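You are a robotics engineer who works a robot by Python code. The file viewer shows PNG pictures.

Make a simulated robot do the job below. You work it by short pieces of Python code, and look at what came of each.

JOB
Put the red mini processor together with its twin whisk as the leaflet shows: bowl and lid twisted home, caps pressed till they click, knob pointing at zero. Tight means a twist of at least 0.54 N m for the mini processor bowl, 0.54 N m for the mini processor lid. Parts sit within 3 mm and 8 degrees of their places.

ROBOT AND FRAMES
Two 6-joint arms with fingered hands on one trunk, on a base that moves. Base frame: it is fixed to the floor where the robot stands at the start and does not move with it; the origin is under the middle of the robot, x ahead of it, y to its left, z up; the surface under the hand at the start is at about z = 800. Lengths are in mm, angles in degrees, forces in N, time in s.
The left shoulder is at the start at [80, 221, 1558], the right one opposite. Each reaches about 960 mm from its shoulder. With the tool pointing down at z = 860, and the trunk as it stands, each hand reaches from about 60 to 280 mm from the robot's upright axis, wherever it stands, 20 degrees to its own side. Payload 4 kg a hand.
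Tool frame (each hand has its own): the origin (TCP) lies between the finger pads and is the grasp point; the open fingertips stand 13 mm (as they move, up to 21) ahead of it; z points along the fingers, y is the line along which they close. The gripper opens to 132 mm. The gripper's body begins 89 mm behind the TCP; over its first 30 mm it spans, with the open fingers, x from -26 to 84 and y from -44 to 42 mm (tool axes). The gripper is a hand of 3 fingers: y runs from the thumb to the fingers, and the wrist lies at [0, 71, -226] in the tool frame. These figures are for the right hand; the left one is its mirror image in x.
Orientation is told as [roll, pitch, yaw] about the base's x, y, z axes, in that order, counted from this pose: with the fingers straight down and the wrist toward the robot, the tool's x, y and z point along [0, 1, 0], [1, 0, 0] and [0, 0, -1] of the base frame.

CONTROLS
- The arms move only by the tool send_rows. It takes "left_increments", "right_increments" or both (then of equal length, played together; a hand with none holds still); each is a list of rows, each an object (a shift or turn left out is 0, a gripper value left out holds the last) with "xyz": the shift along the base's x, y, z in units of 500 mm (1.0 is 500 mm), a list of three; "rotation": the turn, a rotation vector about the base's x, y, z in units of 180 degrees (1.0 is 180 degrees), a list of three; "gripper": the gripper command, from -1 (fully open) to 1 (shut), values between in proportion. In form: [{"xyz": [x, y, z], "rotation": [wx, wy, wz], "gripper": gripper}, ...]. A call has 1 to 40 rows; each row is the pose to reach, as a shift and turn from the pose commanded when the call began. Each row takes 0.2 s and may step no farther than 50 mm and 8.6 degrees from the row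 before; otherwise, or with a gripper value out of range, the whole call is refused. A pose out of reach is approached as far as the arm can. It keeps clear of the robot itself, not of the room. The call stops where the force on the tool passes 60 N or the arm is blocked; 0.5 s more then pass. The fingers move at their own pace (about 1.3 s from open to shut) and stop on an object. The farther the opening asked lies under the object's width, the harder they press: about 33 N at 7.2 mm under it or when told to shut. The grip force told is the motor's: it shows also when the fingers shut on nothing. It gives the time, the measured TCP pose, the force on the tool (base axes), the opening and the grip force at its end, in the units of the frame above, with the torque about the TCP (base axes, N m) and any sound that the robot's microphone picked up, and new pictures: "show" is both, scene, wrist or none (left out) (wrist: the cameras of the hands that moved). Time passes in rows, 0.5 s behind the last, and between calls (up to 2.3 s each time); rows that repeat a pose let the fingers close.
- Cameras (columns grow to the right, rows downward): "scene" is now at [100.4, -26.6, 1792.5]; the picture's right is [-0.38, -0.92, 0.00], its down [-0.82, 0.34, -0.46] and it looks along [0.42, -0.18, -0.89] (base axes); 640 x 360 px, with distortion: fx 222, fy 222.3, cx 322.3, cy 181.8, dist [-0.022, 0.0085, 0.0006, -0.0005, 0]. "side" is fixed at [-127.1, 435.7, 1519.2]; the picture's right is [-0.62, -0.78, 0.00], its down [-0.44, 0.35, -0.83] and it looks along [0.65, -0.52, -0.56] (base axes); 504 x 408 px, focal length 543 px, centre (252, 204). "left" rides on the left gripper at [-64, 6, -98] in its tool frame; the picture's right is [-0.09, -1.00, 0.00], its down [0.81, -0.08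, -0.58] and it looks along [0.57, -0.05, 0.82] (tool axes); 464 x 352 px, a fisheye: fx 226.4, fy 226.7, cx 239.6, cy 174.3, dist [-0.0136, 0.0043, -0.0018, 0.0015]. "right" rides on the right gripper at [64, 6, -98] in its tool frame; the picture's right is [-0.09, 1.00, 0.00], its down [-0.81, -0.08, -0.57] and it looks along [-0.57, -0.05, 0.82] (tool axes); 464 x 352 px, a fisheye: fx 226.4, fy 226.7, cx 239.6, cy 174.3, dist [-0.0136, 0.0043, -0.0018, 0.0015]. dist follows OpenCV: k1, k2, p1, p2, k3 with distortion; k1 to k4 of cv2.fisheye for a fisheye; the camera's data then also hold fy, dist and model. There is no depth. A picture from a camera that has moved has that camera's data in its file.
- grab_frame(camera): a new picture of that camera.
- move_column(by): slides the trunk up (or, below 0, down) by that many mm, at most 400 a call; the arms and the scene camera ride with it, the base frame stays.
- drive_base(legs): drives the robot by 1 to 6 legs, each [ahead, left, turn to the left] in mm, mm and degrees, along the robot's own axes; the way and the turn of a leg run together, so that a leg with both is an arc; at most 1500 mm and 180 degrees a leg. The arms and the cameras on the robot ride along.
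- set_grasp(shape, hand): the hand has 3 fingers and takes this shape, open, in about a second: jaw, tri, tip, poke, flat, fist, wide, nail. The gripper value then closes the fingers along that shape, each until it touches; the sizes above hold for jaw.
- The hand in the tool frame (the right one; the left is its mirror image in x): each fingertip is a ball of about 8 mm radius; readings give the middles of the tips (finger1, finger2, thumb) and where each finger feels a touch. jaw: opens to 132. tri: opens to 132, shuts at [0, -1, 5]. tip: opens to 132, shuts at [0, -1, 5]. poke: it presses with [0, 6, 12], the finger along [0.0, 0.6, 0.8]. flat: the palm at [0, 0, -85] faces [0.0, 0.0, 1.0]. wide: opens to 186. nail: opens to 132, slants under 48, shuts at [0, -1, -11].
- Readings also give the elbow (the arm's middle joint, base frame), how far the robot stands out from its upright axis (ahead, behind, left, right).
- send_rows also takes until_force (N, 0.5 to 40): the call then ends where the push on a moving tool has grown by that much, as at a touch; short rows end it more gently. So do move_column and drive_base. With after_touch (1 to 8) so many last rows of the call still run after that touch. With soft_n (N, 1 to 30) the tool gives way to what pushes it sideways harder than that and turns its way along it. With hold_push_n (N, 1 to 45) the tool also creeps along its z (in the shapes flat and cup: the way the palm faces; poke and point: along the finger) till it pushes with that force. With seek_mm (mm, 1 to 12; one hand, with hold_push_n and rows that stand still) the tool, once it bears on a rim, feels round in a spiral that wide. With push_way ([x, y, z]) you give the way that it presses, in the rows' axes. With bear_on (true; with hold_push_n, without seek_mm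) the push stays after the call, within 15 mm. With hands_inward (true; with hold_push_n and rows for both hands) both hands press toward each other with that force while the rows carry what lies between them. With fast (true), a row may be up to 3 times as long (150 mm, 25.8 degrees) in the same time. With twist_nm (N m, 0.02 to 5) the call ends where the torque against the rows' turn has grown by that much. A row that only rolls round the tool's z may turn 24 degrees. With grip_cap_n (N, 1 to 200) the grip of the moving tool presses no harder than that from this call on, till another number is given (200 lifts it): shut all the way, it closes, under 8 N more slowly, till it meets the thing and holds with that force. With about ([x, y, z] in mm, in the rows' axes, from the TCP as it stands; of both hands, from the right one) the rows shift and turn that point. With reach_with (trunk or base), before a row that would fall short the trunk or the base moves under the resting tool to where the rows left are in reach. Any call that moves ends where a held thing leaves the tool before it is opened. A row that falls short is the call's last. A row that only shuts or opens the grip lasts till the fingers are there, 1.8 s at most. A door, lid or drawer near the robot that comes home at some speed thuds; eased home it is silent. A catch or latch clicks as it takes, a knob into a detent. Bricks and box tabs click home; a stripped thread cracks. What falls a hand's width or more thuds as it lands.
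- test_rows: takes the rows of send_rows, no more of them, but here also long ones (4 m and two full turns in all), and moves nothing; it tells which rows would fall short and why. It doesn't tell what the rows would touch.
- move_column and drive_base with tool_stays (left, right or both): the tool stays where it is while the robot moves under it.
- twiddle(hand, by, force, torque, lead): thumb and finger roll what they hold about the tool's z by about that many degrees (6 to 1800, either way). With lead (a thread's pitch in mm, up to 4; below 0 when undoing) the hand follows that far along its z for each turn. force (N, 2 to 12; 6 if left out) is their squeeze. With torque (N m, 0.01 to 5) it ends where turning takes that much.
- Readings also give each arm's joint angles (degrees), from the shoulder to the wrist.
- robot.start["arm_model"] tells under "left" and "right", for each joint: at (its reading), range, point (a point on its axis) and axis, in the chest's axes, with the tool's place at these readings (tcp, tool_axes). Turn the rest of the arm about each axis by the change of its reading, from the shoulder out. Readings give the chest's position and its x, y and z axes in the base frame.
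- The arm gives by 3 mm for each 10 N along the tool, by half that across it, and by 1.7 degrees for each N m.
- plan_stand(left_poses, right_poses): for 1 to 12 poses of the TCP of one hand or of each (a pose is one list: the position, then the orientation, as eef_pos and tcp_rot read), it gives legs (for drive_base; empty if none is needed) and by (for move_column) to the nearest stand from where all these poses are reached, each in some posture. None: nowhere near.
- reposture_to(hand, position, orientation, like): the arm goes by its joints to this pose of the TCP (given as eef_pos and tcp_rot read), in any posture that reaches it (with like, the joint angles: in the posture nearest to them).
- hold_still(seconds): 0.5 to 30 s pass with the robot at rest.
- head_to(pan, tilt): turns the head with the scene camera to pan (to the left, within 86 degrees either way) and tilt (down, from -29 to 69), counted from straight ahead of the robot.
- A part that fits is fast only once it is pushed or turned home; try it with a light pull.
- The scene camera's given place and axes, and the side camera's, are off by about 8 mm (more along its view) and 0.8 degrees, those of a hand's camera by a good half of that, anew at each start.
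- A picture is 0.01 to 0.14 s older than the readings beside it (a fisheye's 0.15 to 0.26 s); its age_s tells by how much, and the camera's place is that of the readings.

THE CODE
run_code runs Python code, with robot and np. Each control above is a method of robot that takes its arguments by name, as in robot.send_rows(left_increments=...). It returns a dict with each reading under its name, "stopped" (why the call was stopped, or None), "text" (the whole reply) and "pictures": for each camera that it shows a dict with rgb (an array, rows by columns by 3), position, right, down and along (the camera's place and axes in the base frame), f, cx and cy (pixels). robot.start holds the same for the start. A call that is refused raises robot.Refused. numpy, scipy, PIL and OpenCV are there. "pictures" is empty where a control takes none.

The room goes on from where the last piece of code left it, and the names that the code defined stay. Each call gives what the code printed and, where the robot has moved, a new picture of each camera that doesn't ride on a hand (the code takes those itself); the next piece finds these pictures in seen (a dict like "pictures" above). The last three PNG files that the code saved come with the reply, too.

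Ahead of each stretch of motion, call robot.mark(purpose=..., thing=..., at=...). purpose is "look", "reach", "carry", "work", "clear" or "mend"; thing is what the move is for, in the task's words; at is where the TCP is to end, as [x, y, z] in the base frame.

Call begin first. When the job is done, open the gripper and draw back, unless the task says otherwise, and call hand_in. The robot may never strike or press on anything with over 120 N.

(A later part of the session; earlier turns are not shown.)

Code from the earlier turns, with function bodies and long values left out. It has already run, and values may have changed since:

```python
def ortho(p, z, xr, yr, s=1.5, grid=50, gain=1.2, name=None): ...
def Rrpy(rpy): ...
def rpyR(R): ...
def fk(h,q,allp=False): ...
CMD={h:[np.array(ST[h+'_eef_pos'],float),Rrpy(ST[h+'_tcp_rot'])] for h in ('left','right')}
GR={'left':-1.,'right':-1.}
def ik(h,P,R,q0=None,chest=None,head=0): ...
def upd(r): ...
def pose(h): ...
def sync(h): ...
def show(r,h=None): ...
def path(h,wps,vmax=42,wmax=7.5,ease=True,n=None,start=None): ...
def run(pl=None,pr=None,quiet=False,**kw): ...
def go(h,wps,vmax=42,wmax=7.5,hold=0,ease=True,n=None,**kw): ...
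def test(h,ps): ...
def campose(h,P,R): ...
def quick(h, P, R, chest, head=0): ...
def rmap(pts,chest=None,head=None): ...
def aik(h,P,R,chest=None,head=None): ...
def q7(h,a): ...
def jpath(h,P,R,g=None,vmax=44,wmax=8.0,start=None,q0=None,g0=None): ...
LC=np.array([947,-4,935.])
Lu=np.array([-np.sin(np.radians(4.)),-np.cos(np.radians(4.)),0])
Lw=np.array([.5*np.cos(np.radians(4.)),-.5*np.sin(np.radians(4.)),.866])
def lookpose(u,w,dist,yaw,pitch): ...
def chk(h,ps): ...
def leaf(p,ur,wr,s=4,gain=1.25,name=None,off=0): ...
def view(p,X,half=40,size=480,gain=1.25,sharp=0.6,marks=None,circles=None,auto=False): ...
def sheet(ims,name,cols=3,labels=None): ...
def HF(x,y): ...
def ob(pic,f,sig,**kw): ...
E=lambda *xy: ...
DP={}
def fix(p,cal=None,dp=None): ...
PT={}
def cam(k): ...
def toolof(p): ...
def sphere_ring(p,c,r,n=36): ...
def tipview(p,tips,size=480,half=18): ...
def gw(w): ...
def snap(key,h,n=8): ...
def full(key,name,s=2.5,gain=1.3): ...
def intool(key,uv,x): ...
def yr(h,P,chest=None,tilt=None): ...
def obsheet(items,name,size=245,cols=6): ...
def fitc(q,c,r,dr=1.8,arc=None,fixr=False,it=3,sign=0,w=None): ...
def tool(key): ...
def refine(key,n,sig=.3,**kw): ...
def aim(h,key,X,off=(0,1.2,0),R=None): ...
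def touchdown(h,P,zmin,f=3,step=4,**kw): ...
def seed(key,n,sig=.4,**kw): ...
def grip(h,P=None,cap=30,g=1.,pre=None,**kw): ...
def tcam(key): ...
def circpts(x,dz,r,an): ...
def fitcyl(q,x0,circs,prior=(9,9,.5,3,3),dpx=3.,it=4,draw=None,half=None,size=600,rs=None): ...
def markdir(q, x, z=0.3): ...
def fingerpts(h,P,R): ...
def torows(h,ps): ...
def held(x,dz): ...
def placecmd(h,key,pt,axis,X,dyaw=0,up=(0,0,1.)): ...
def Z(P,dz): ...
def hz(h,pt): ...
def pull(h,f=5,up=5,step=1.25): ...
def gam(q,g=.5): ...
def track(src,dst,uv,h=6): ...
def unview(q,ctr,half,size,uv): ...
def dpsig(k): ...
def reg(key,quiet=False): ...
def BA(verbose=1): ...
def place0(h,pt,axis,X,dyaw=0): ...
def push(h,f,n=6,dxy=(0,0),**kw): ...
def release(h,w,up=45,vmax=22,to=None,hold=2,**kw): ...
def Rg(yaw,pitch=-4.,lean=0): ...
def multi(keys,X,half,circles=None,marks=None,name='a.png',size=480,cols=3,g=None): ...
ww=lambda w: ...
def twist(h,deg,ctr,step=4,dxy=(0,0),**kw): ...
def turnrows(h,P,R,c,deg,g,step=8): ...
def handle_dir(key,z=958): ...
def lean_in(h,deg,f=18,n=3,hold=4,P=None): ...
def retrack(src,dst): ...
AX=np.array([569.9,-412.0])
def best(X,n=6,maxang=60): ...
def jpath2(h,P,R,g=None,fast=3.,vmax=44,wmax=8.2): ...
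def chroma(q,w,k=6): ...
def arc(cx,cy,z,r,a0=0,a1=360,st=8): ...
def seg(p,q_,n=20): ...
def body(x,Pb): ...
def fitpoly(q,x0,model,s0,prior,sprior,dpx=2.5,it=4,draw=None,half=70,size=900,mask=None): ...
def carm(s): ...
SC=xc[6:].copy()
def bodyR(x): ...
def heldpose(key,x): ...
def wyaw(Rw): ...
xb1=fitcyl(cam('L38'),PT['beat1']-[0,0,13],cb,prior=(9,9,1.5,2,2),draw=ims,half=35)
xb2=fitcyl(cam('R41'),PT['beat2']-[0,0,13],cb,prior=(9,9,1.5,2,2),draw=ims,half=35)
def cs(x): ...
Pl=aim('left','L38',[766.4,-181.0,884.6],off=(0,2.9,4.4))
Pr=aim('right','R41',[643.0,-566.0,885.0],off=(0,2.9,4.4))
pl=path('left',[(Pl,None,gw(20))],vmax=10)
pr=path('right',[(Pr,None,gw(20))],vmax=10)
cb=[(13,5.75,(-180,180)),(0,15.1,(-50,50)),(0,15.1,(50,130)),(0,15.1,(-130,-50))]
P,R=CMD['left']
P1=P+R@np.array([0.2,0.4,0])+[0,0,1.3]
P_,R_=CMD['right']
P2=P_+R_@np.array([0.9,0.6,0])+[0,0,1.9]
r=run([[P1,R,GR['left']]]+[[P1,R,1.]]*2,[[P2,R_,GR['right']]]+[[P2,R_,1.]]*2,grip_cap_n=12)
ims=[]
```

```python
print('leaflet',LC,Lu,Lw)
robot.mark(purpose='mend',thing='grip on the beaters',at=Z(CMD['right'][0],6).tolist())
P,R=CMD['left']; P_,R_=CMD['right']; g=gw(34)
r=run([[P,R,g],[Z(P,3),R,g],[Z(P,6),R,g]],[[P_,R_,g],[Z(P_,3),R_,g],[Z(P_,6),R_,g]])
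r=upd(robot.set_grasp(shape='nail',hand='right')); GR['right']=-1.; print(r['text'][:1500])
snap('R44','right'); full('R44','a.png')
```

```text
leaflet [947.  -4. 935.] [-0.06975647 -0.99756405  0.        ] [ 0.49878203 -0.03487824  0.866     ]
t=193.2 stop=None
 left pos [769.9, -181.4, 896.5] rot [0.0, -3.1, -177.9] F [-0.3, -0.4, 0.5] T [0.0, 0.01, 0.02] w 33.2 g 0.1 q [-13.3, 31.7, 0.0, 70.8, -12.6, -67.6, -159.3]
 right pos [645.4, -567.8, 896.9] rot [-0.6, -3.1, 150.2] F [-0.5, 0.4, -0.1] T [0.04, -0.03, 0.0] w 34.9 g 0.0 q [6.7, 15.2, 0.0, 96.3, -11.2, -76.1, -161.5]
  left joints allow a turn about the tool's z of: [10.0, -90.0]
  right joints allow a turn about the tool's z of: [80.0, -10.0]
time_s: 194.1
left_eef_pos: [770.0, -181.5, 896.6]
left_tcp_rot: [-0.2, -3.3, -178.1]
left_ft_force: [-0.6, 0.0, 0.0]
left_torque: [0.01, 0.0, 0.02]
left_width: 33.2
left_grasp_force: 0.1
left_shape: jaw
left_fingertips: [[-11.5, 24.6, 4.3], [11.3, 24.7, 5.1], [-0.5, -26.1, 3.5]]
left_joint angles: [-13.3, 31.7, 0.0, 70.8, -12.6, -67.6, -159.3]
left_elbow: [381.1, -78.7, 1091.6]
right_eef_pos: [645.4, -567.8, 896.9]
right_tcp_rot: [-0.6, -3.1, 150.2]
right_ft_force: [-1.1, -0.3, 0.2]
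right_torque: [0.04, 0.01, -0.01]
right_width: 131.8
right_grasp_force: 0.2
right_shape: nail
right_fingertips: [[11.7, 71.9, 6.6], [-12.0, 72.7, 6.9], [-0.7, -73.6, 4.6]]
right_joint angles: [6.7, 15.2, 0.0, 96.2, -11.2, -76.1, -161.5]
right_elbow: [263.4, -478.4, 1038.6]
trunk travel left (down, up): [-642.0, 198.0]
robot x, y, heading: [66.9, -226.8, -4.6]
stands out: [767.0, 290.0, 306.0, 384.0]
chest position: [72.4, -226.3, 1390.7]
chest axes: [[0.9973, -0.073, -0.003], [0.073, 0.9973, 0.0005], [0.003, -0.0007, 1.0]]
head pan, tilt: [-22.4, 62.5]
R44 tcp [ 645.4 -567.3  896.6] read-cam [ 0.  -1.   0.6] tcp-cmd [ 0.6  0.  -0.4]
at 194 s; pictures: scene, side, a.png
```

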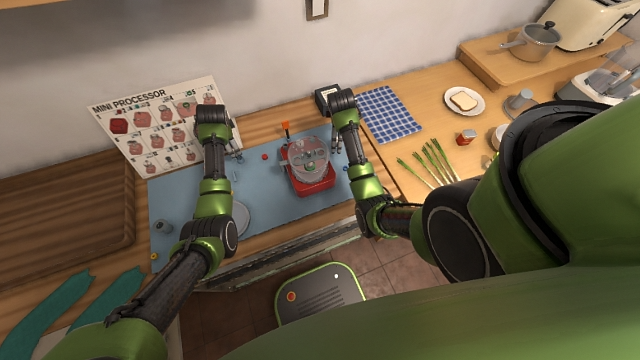

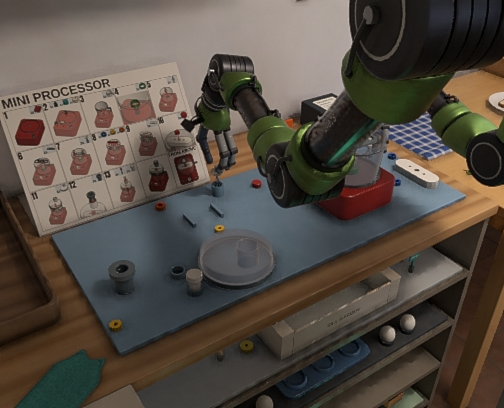

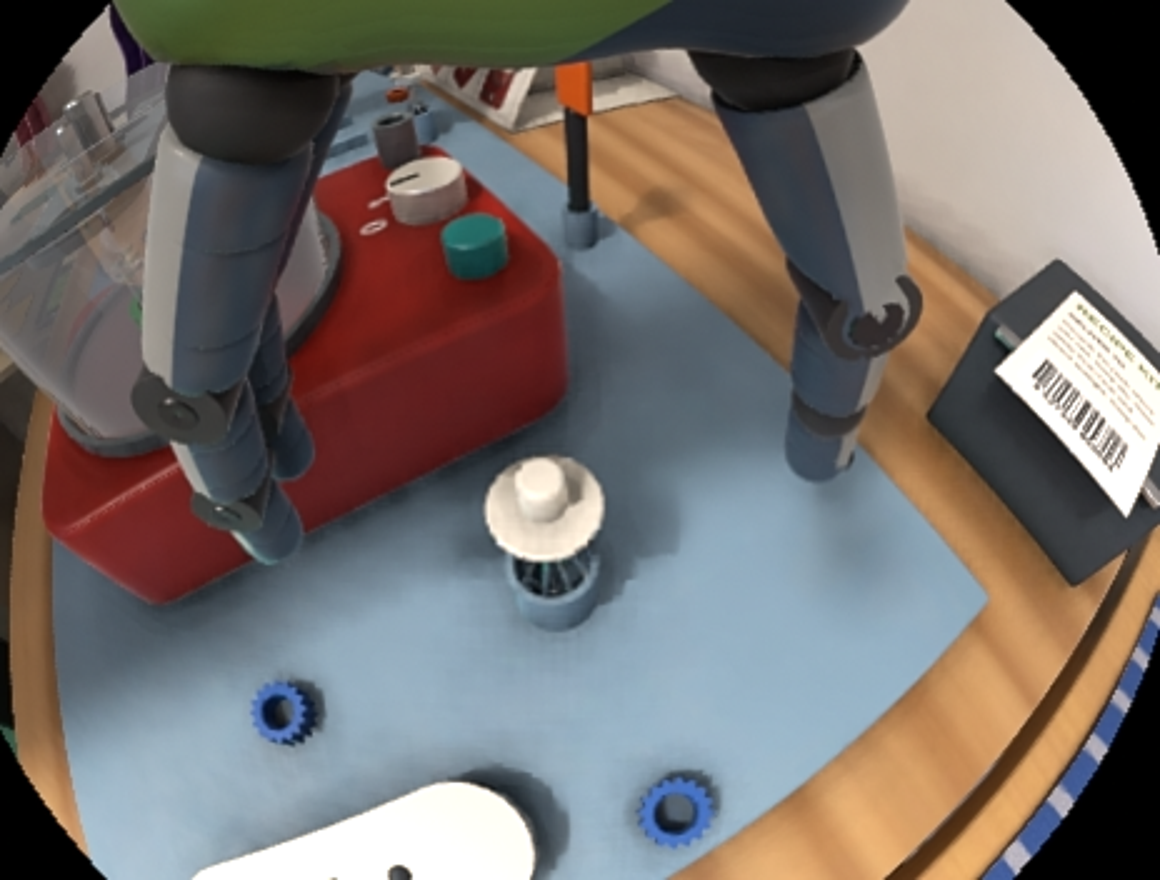

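```python
P_,R_=CMD['right']; g=gw(24)
robot.mark(purpose='reach',thing='beater 2',at=P_.tolist())
r=run(None,[[P_,R_,g]]*3); print(r['right_fingertips'])
snap('R45','right'); full('R45','a.png')
snap('S11','scene'); snap('L41','left'); 
ims=[view(cam('S11'),[640,-560,915],80,800,auto=True),view(tcam('R45'),[0,0,0],50,800,auto=True)]; sheet(ims,'b.png')
```

```text
t=196.4 stop=None
 right pos [645.4, -567.8, 896.8] rot [-0.6, -3.1, 150.2] F [0.8, -0.5, -0.7] T [-0.04, 0.01, 0.02] w 24.1 g 0.1 q [6.7, 15.2, 0.0, 96.2, -11.2, -76.1, -161.5]
  left_mean force: [0.04, 0.16, 0.0]
  right_mean force: [0.03, -0.07, 0.02]
  right joints allow a turn about the tool's z of: [80.0, -10.0]
[[12.0, 20.3, -10.2], [-11.8, 19.4, -10.6], [0.2, -20.6, -10.4]]
R45 tcp [ 645.3 -567.3  896.5] read-cam [ 0.1 -1.   0.5] tcp-cmd [ 0.5  0.  -0.5]
L41 tcp [ 770.1 -180.8  897.1] read-cam [-0.3 -1.4 -1. ] tcp-cmd [ 1.  -0.1  1.4]
at 196 s; pictures: scene, side, a.png, b.png
```

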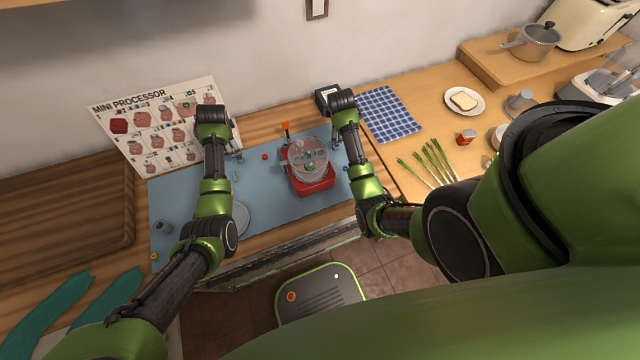

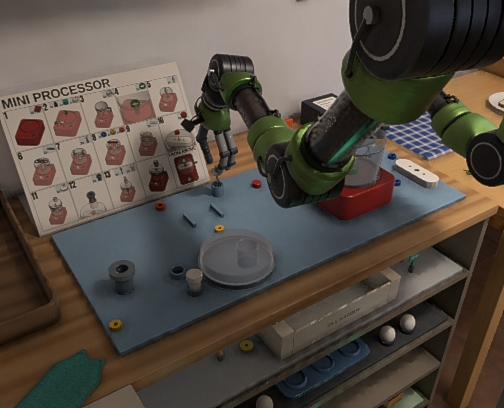

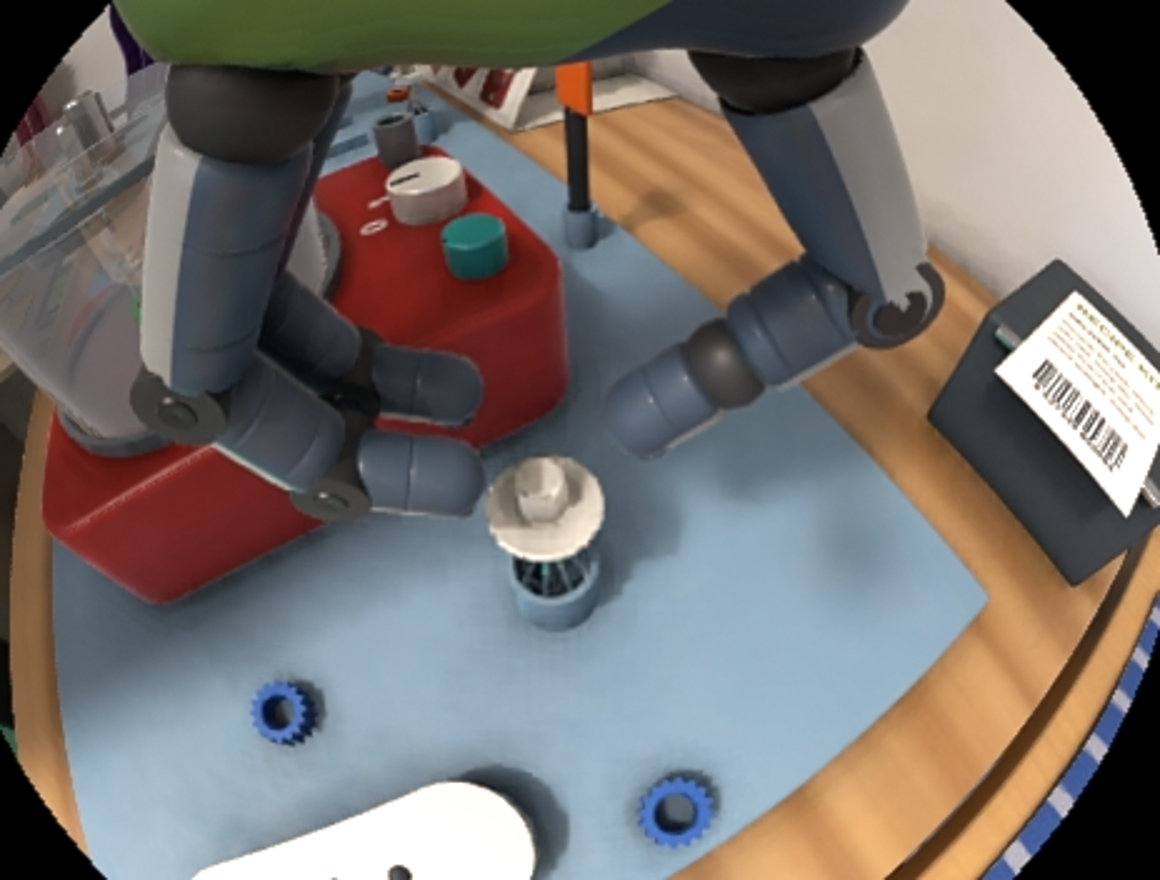

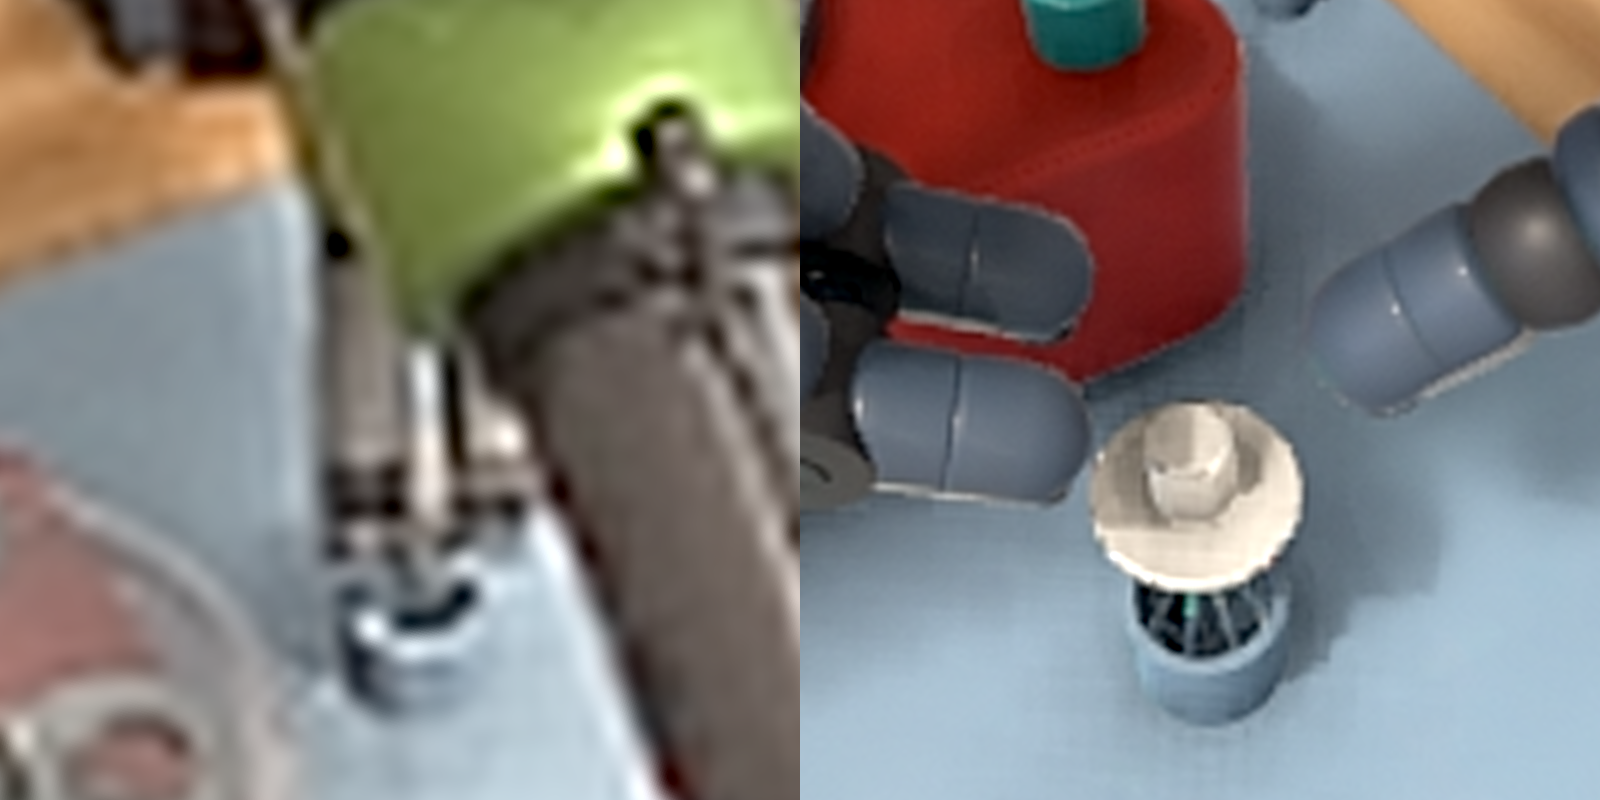

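```python
ims=[]
x=fitcyl(tcam('R45'),[1.5,-4.5,-21.5,3,0],cb,prior=(9,9,.7,2,2),draw=ims,half=30,rs=.1); pt,ax=held(x,10.3); print(pt.round(1),ax.round(3))
Pm,Rm=tool('R45'); X=Pm+Rm@pt; print('stub point',X.round(1),(Rm@ax).round(3))
R1=Rg(150.2,0)
Pg=aim('right','R45',X,off=(0,3.0,-10.6),R=R1); print(Pg)
g=gw(15)
ps=[[0.5*(CMD['right'][0]+Z(Pg,10)),Rg(150.2,-1.5),g],[Z(Pg,10),R1,g],[Z(Pg,6),R1,g],[Z(Pg,3.5),R1,g],[Z(Pg,2),R1,g],[Z(Pg,.5),R1,g],[Z(Pg,-1),R1,g],[Z(Pg,-2),R1,g]]
r=run(None,ps,until_force=1.5); print(r['right_fingertips'])
snap('R46','right')
x=fitcyl(tcam('R46'),[0,-3,0,0,0],cb,prior=(9,9,1,2,2),draw=ims,half=30,rs=.1); print(held(x,10.3)[0].round(1))
sheet(ims,'c.png')
```

```text
fit [  1.99  -4.84 -21.95   6.94  -2.79] dr [-0.01  0.02 -0.04 -0.06] sd [0.44 0.14 0.64 0.65 0.66] cost/n 0.23
[ 1.5  6.1 11.7] [-0.049  0.121 -0.991]
stub point [ 638.8 -565.1  885.1] [-0.039  0.067  0.997]
[ 640.95842998 -566.55192747  875.01382014]
t=198.8 stop=stopped in row 8 (right hand): the force on the tool changed by as much as was asked; the commanded pose now lies on the row's line, as far along as the tool got
 right pos [641.4, -567.0, 876.1] rot [-0.4, -0.1, 150.1] F [0.2, 0.2, 0.6] T [0.03, 0.01, 0.02] w 14.9 g 0.2 q [6.1, 12.3, 0.0, 96.1, -12.9, -70.4, -160.1]
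  right_touch: [None, None, [4.7, -15.1, -0.9]]
  right joints allow a turn about the tool's z of: [90.0, -10.0]
  stopped in row 8 (right hand): the force on the tool changed by as much as was asked; the commanded pose now lies on the row's line, as far along as the tool got
[[11.7, 15.9, -11.7], [-12.2, 15.6, -12.1], [-0.2, -17.5, -12.2]]
R46 tcp [ 642.2 -567.2  876.1] read-cam [-1.7  0.4 -0. ] tcp-cmd [ 0.8 -0.2  0. ]
fit [-0.39  0.56  0.69 -1.37  0.07] dr [-0.03 -0.01  0.06 -0.  ] sd [0.43 0.11 0.54 0.52 0.49] cost/n 0.11
[ -0.4  -0.8 -11. ]
at 199 s; pictures: scene, side, c.png
```

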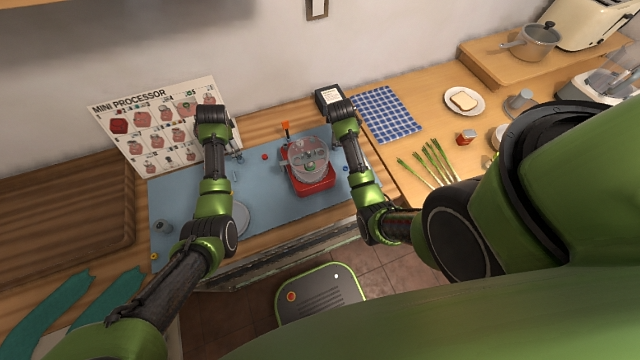

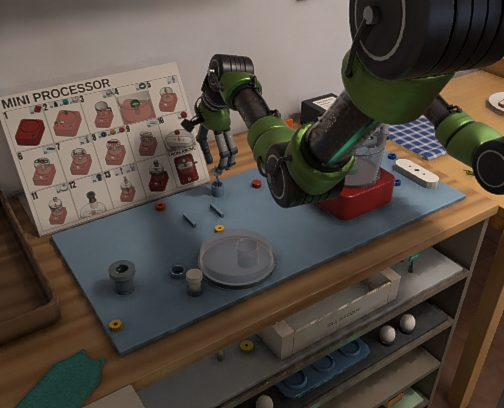

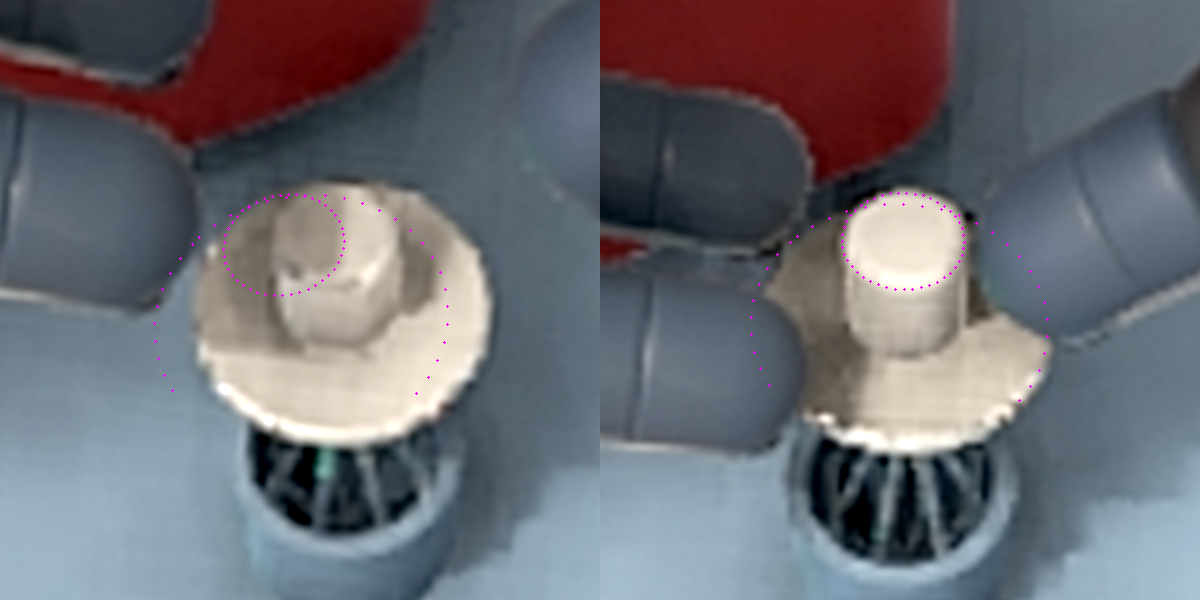

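```python
P,R=CMD['right']; P1=P+R@np.array([-0.3,-3.3,0])+[0,0,0.3]
ps=[[0.5*(P+P1),R,gw(11)],[P1,R,gw(7)],[P1,R,gw(7)],[P1,R,1.],[P1,R,1.]]
r=run(None,ps,grip_cap_n=6); print(r['right_fingertips'])
snap('R47','right'); view(tcam('R47'),[0,-3,0],35,900,auto=True).save('c.png')
```

```text
t=200.7 stop=None
 right pos [645.1, -568.0, 876.4] rot [-0.4, -0.1, 150.1] F [-0.3, -0.4, -0.7] T [-0.03, 0.02, 0.04] w 2.7 g 4.1 q [6.2, 12.7, 0.0, 95.5, -12.9, -70.2, -160.1]
  left_mean force: [0.03, -0.24, 0.26]
  right_mean force: [0.17, -0.2, 0.12]
  right_touch: [[6.7, 6.0, -10.5], [-5.0, 6.6, -12.5], [-1.3, -2.4, -12.1]]
  right joints allow a turn about the tool's z of: [90.0, -10.0]
[[11.6, 9.5, -10.8], [-12.5, 7.6, -11.6], [0.2, -8.9, -12.9]]
R47 tcp [ 646.  -568.1  875.6] read-cam [-1.9  0.1  1.6] tcp-cmd [ 1.6  0.3 -0.8]
at 201 s; pictures: scene, side, c.png
```

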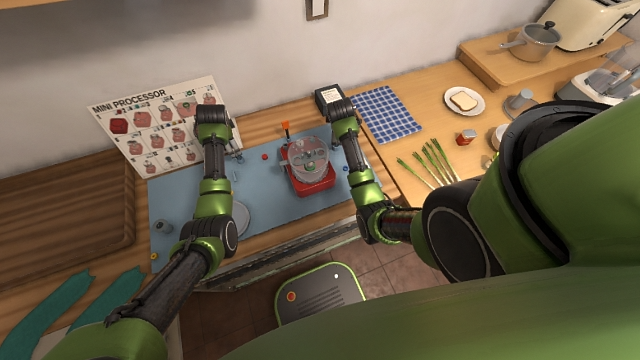

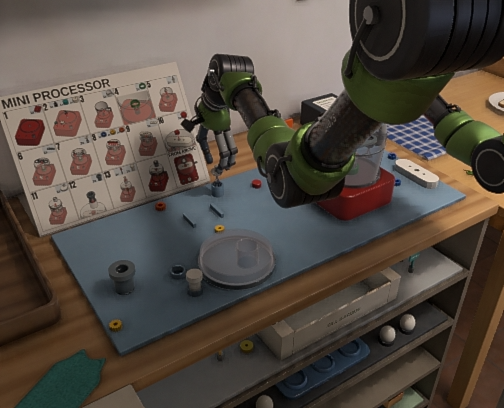

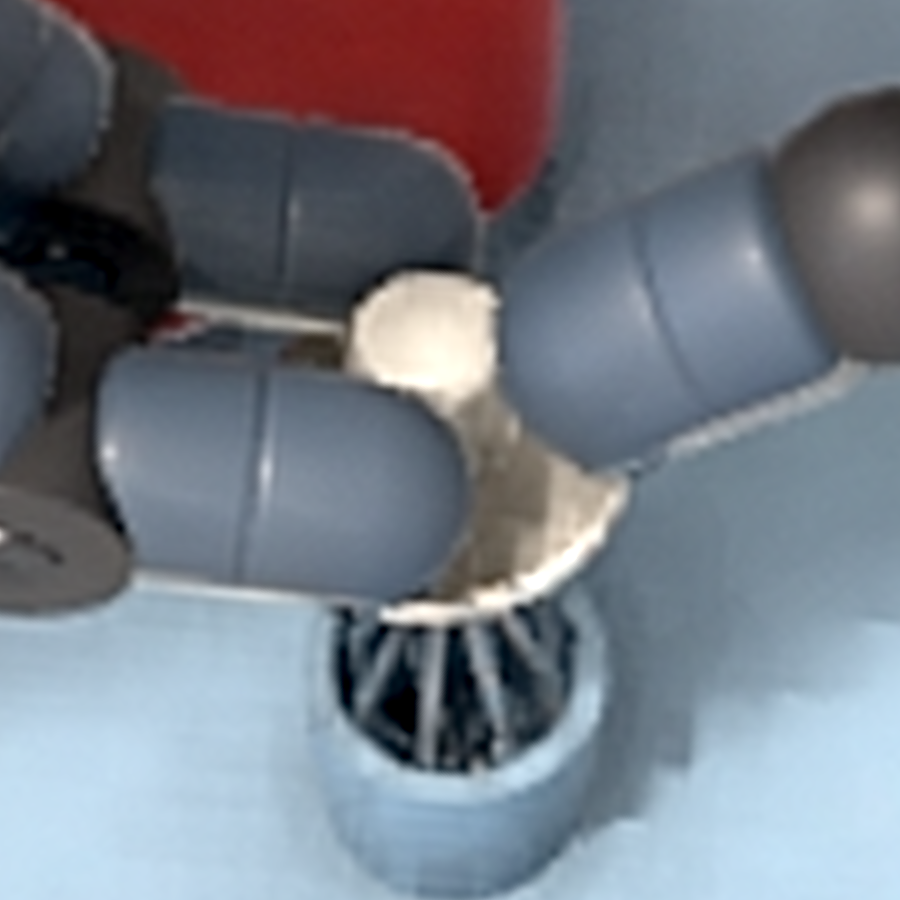

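```python
P,R=CMD['right']
robot.mark(purpose='carry',thing='beater 2',at=[575,-369,965])
ps=[[Z(P,d),R,1.] for d in [2,6,13,21,29,36,40,40,40]]
r=run(None,ps,grip_cap_n=7); print(r['right_fingertips'])
snap('R48','right'); view(tcam('R48'),[0,-3,-15],45,900,auto=True,circles=[(0.6,-3.5,13.5,5.75),(0.6,-3.5,0.7,15.1),(0.6,-3.5,-45,10.5)]).save('c.png')
snap('L42','left'); snap('S12','scene'); snap('D12','side')
```

```text
t=202.6 stop=None
 right pos [644.5, -568.0, 915.4] rot [-0.4, -0.1, 150.1] F [-0.4, -0.4, -0.4] T [0.01, 0.0, -0.02] w 2.3 g 4.7 q [6.1, 14.2, 0.0, 100.3, -12.5, -76.4, -161.5]
  left_mean force: [0.03, 0.03, 0.19]
  right_mean force: [-0.58, -0.32, -0.29]
  right_touch: [[5.7, 6.4, -10.9], [-5.0, 5.8, -12.4], [-0.7, -2.1, -12.0]]
  right joints allow a turn about the tool's z of: [80.0, -10.0]
[[11.6, 9.5, -10.8], [-12.5, 7.6, -11.6], [0.2, -8.9, -12.9]]
R48 tcp [ 645.  -567.9  915.5] read-cam [-1.1 -0.2 -0.3] tcp-cmd [ 0.6  0.5 -0.9]
L42 tcp [ 770.1 -180.8  897.1] read-cam [-0.3 -1.4 -1. ] tcp-cmd [ 1.  -0.1  1.4]
at 203 s; pictures: scene, side, c.png
```

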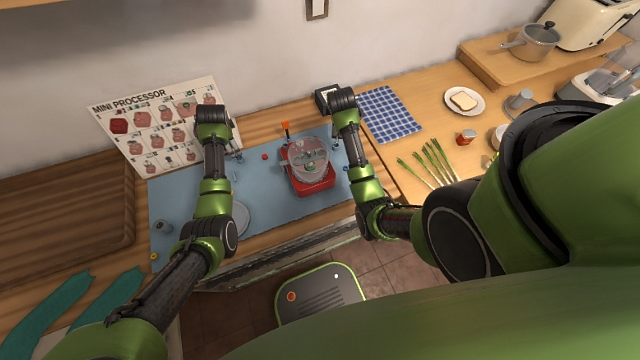

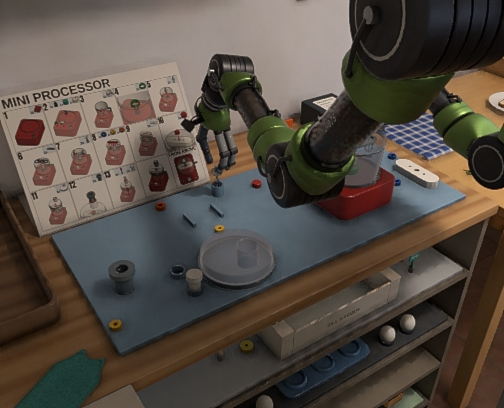

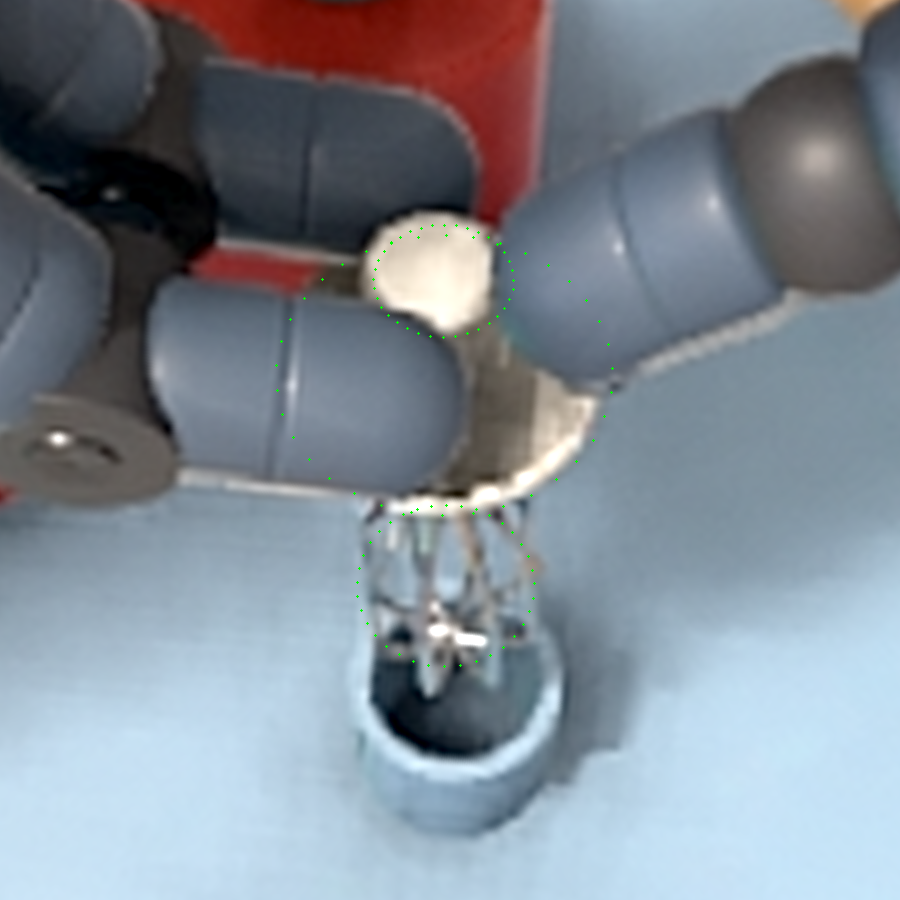

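```python
u=np.array([np.cos(np.radians(83.4)),np.sin(np.radians(83.4)),0]); A3=np.array([AX[0],AX[1],0.])
HL=A3+43.5*u+[0,0,960]; HR=A3-43.5*u+[0,0,960]
Rt=Rg(165.5,0); wb=np.array([0.3,3.8,61.5])
Pt=HL+[0,0,12]-Rt@wb; print(Pt,yr('right',Pt))
P,R=CMD['right']
ps=path('right',[(Z(P,110)+[-5,8,0],Rg(153,0),None),(np.array([615,-500,1066.]),Rg(157,0),None),(np.array([Pt[0]+2,Pt[1]-20,1066.]),Rt,None),(Z(Pt,22),Rt,None),(Pt,Rt,None)],vmax=24); ps+=[ps[-1]]*2
assert chk('right',ps)
r=run(None,ps); print(r['right_fingertips'])
snap('R49','right'); full('R49','a.png'); snap('L43','left'); snap('D13','side'); snap('S13','scene')
```

```text
[ 578.65384108 -369.44928442 1033.5       ]  +127..178 -203..254
right reach margin 206 bend max 105 roll -167..-160
t=207.0 stop=None
 right pos [579.0, -369.7, 1033.5] rot [-0.2, -0.2, 165.6] F [0.1, -0.8, -0.2] T [-0.02, 0.04, 0.03] w 2.3 g 4.7 q [-19.0, 14.1, 0.0, 123.1, -18.5, -100.3, -160.2]
  left_mean force: [0.33, 0.16, -0.38]
  right_mean force: [0.0, -0.18, -0.2]
  right_touch: [[6.2, 6.5, -11.1], [-5.0, 6.1, -12.2], [-0.7, -1.6, -12.4]]
  right joints allow a turn about the tool's z of: [40.0, -10.0]
[[11.6, 9.5, -10.8], [-12.5, 7.6, -11.6], [0.2, -8.9, -12.9]]
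R49 tcp [ 579.  -370.3 1033.5] read-cam [0.1 1.3 0. ] tcp-cmd [ 0.3 -0.9 -0. ]
L43 tcp [ 770.1 -180.4  897. ] read-cam [-0.3 -1.3 -1.1] tcp-cmd [1.  0.3 1.3]
at 207 s; pictures: scene, side, a.png
```

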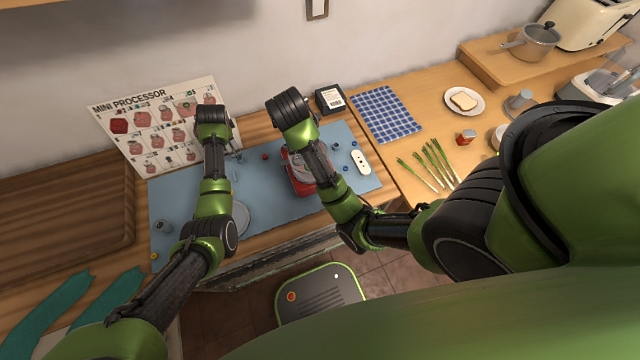

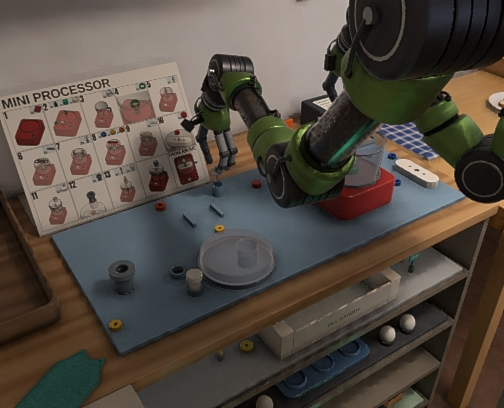

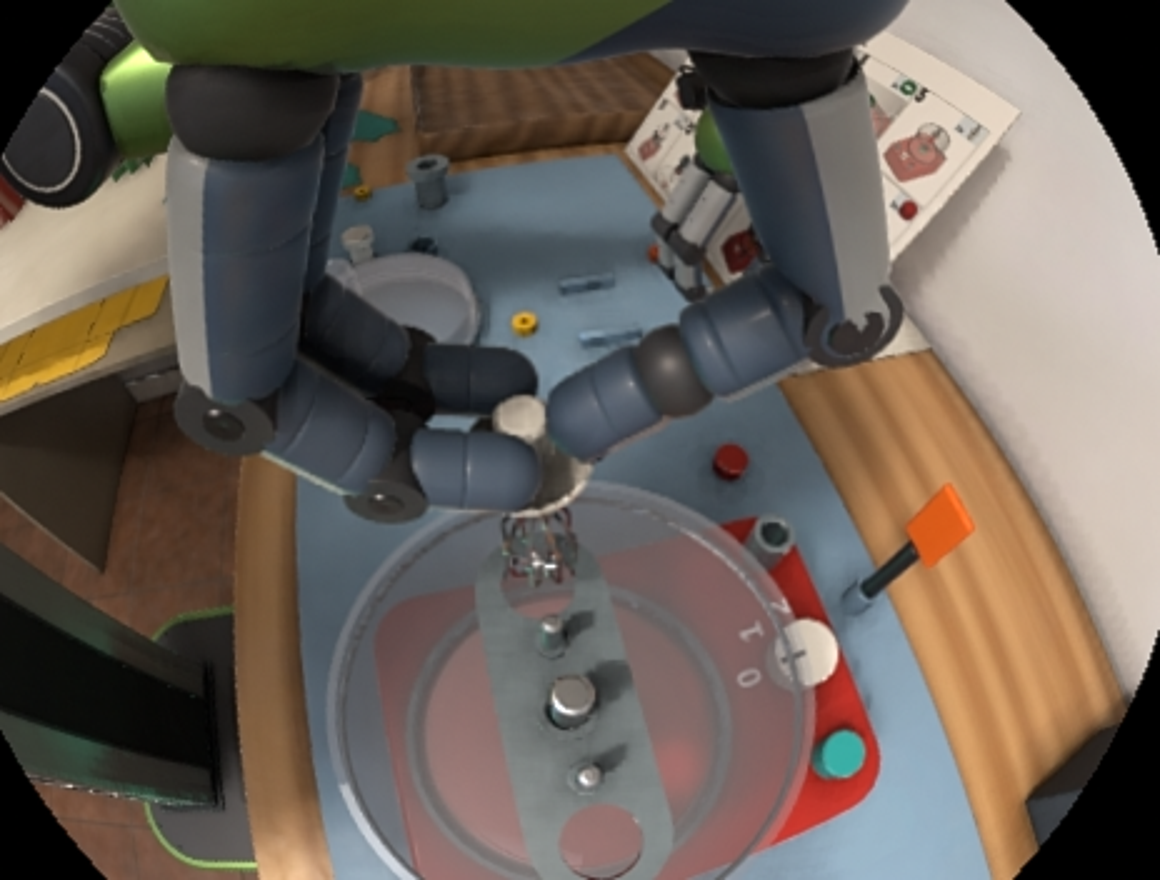

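```python
ob('R49',HF,.5,y2=(524,320),red=(731,458),sock=(772,536),d0=(749,678),tealP=(842,755),knobP=(806,653),pusher=(428,165),y1=(362,189))
reg('R49'); ims=[]
def carm2(s):
    w,L,hx,hr,br,cr,bz,pz,px=s
    return [seg([-40,w,0],[40,w,0]),seg([-40,-w,0],[40,-w,0]),arc(L-w,0,0,w,-90,-40,5),arc(L-w,0,0,w,40,90,5),arc(hx,0,0,hr,90,270),arc(-hx,0,0,hr),arc(0,0,26,5.5,0,360,12),arc(px,0,pz,2.8,0,360,20),arc(-px,0,pz,2.8,0,360,20)]
xc=fitpoly(cam('R49'),[AX[0],AX[1],960,0,0,83.4],carm2,SC,[3,3,1,1,1,3],[.05]*9,draw=ims,size=900,dpx=3,it=5)
HLm=body(xc,np.array([43.5,0,0])); print('hole',HLm.round(1))
Pm,Rm=tool('R49')
W=lambda p:Pm+Rm@np.array(p,float)
print('beater top',W([0.3,4,-13.5]).round(1),'whisk',W([0.3,3.8,50]).round(1))
ims.append(view(cam('R49'),W([0.3,3.8,35]),32,900,auto=True,circles=[(*W([0.3,4,-.7]),15.1),(*W([0.3,3.8,50]),10.8),(*HLm,11.9)],marks=[W([0.3,3.8,61.5])]))
sheet(ims,'b.png')
sheet([view(cam('D13'),W([0.3,3.8,25]),70,600,auto=True,marks=[W([0.3,3.8,61.5])]),view(cam('L43'),W([0.3,3.8,25]),70,600,auto=True,marks=[W([0.3,3.8,61.5])])],'c.png')
```

```text
R49 dp [-0.    1.82 -0.36 -0.03  0.01  0.12] {'y2': (-0.1, -0.3), 'red': (0.1, -0.7), 'sock': (-0.5, 1.0), 'd0': (0.7, -0.0), 'tealP': (-0.2, 0.3), 'knobP': (0.3, 0.2), 'pusher': (0.5, 0.1), 'y1': (-0.5, -0.6)}
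fit [ 569.37 -412.99  961.81   -0.03    1.57   83.67] shape [21.61 62.43 43.52 11.96  9.72  6.63  2.2  20.97 22.29] sd [0.07 0.11 0.36 0.28 0.28 0.12] cost/n 0.12
hole [ 574.2 -369.8  961.7]
beater top [ 574.9 -367.9 1046.6] whisk [ 575.  -367.8  983.1]
at 207 s; pictures: b.png, c.png
```

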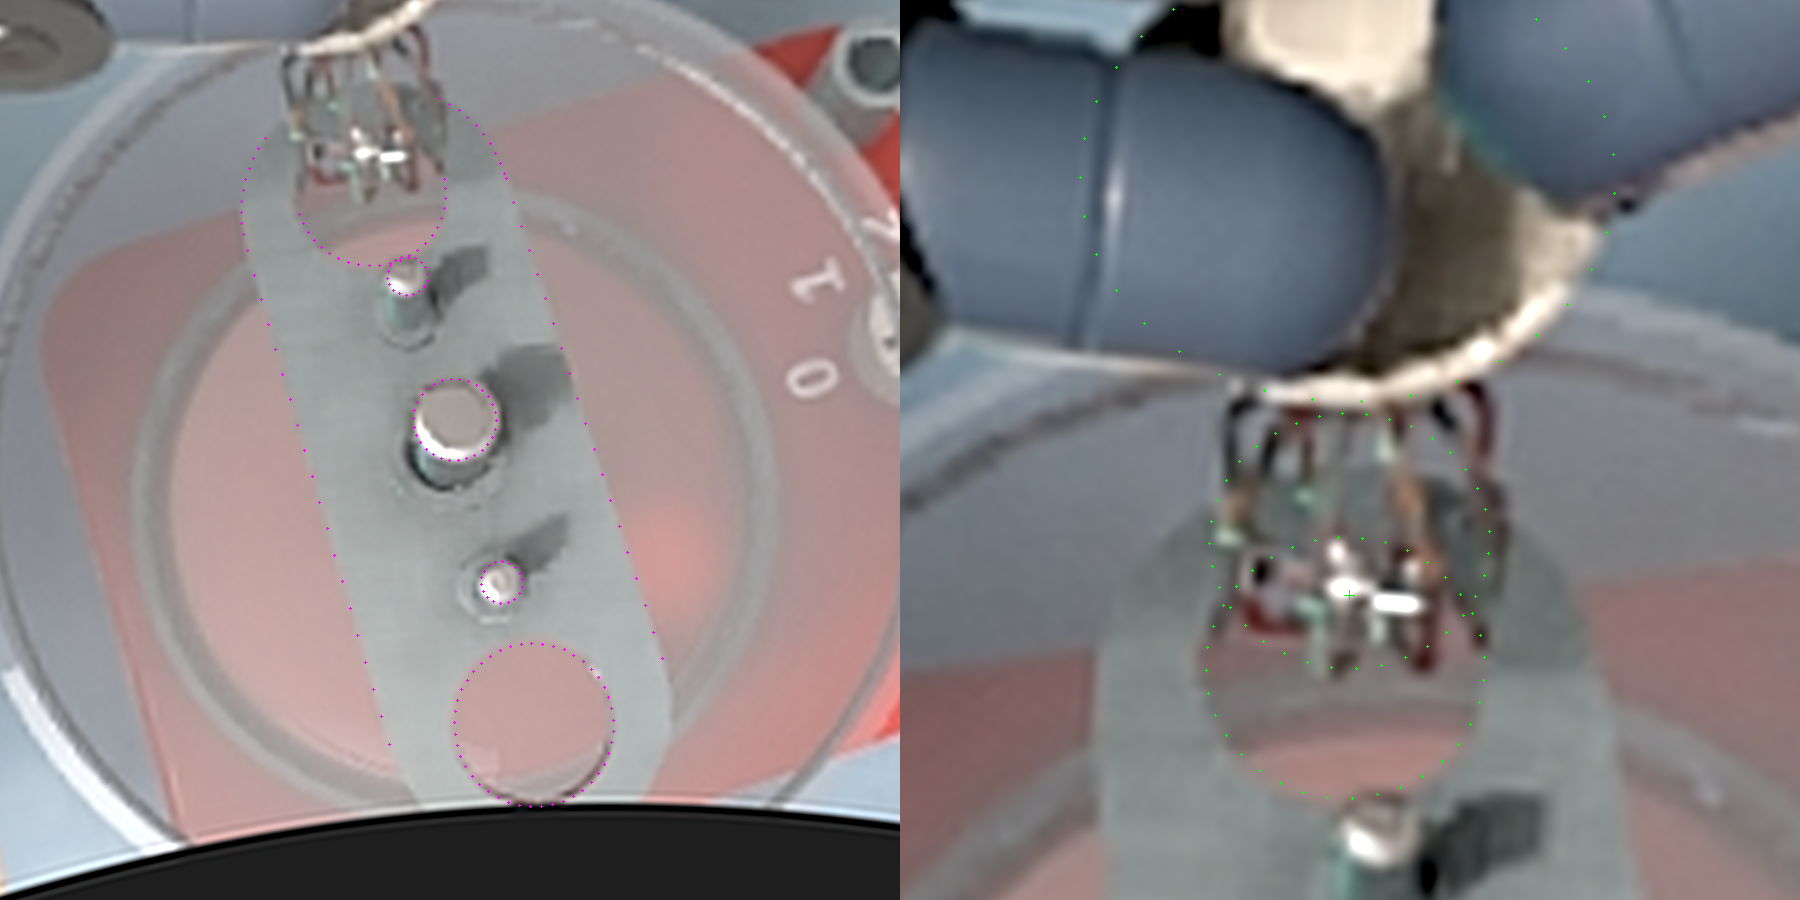

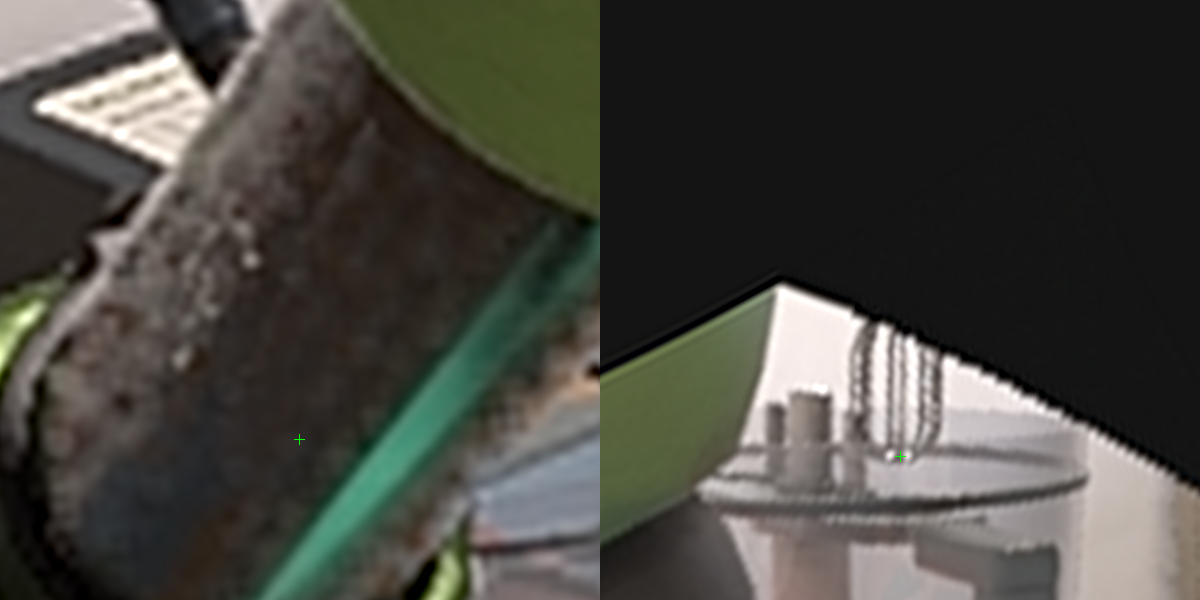

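```python
P,R=CMD['right']; Pt=P+[-1.2,-1.3,0]
robot.mark(purpose='carry',thing='beater 2',at=[Pt[0],Pt[1],963])
zs=[1029,1024,1019,1014,1009,1004,999,994,989,984,979,975,972,969,966.5,964.5,963]
ps=[[np.array([Pt[0],Pt[1],z]),R,1.] for z in zs]
r=run(None,ps,until_force=2.5); print(r['right_fingertips'])
snap('R50','right'); full('R50','a.png'); snap('L44','left')
view(cam('L44'),[574,-369,965],60,800,auto=True).save('c.png')
```

```text
t=210.8 stop=stopped in row 16 (right hand): the force on the tool changed by as much as was asked; the commanded pose now lies on the row's line, as far along as the tool got
 right pos [577.2, -369.8, 967.6] rot [-0.2, -0.3, 165.6] F [0.8, -0.5, 0.7] T [0.0, 0.0, 0.03] w 2.5 g 5.5 q [-19.0, 8.0, 0.0, 118.3, -18.2, -90.0, -156.7]
  right_touch: [[6.9, 6.5, -11.6], [-6.3, 5.8, -11.9], [-0.4, -1.6, -11.9]]
  right joints allow a turn about the tool's z of: [50.0, -10.0]
  stopped in row 16 (right hand): the force on the tool changed by as much as was asked; the commanded pose now lies on the row's line, as far along as the tool got
[[11.6, 9.5, -10.8], [-12.5, 7.6, -11.6], [0.2, -8.9, -12.9]]
R50 tcp [ 577.6 -369.6  967.8] read-cam [-0.8 -0.5 -0.4] tcp-cmd [0.4 0.2 0.2]
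L44 tcp [ 770.4 -180.5  897. ] read-cam [-0.3 -1.4 -1.1] tcp-cmd [1.3 0.2 1.3]
at 211 s; pictures: scene, side, a.png, c.png
```

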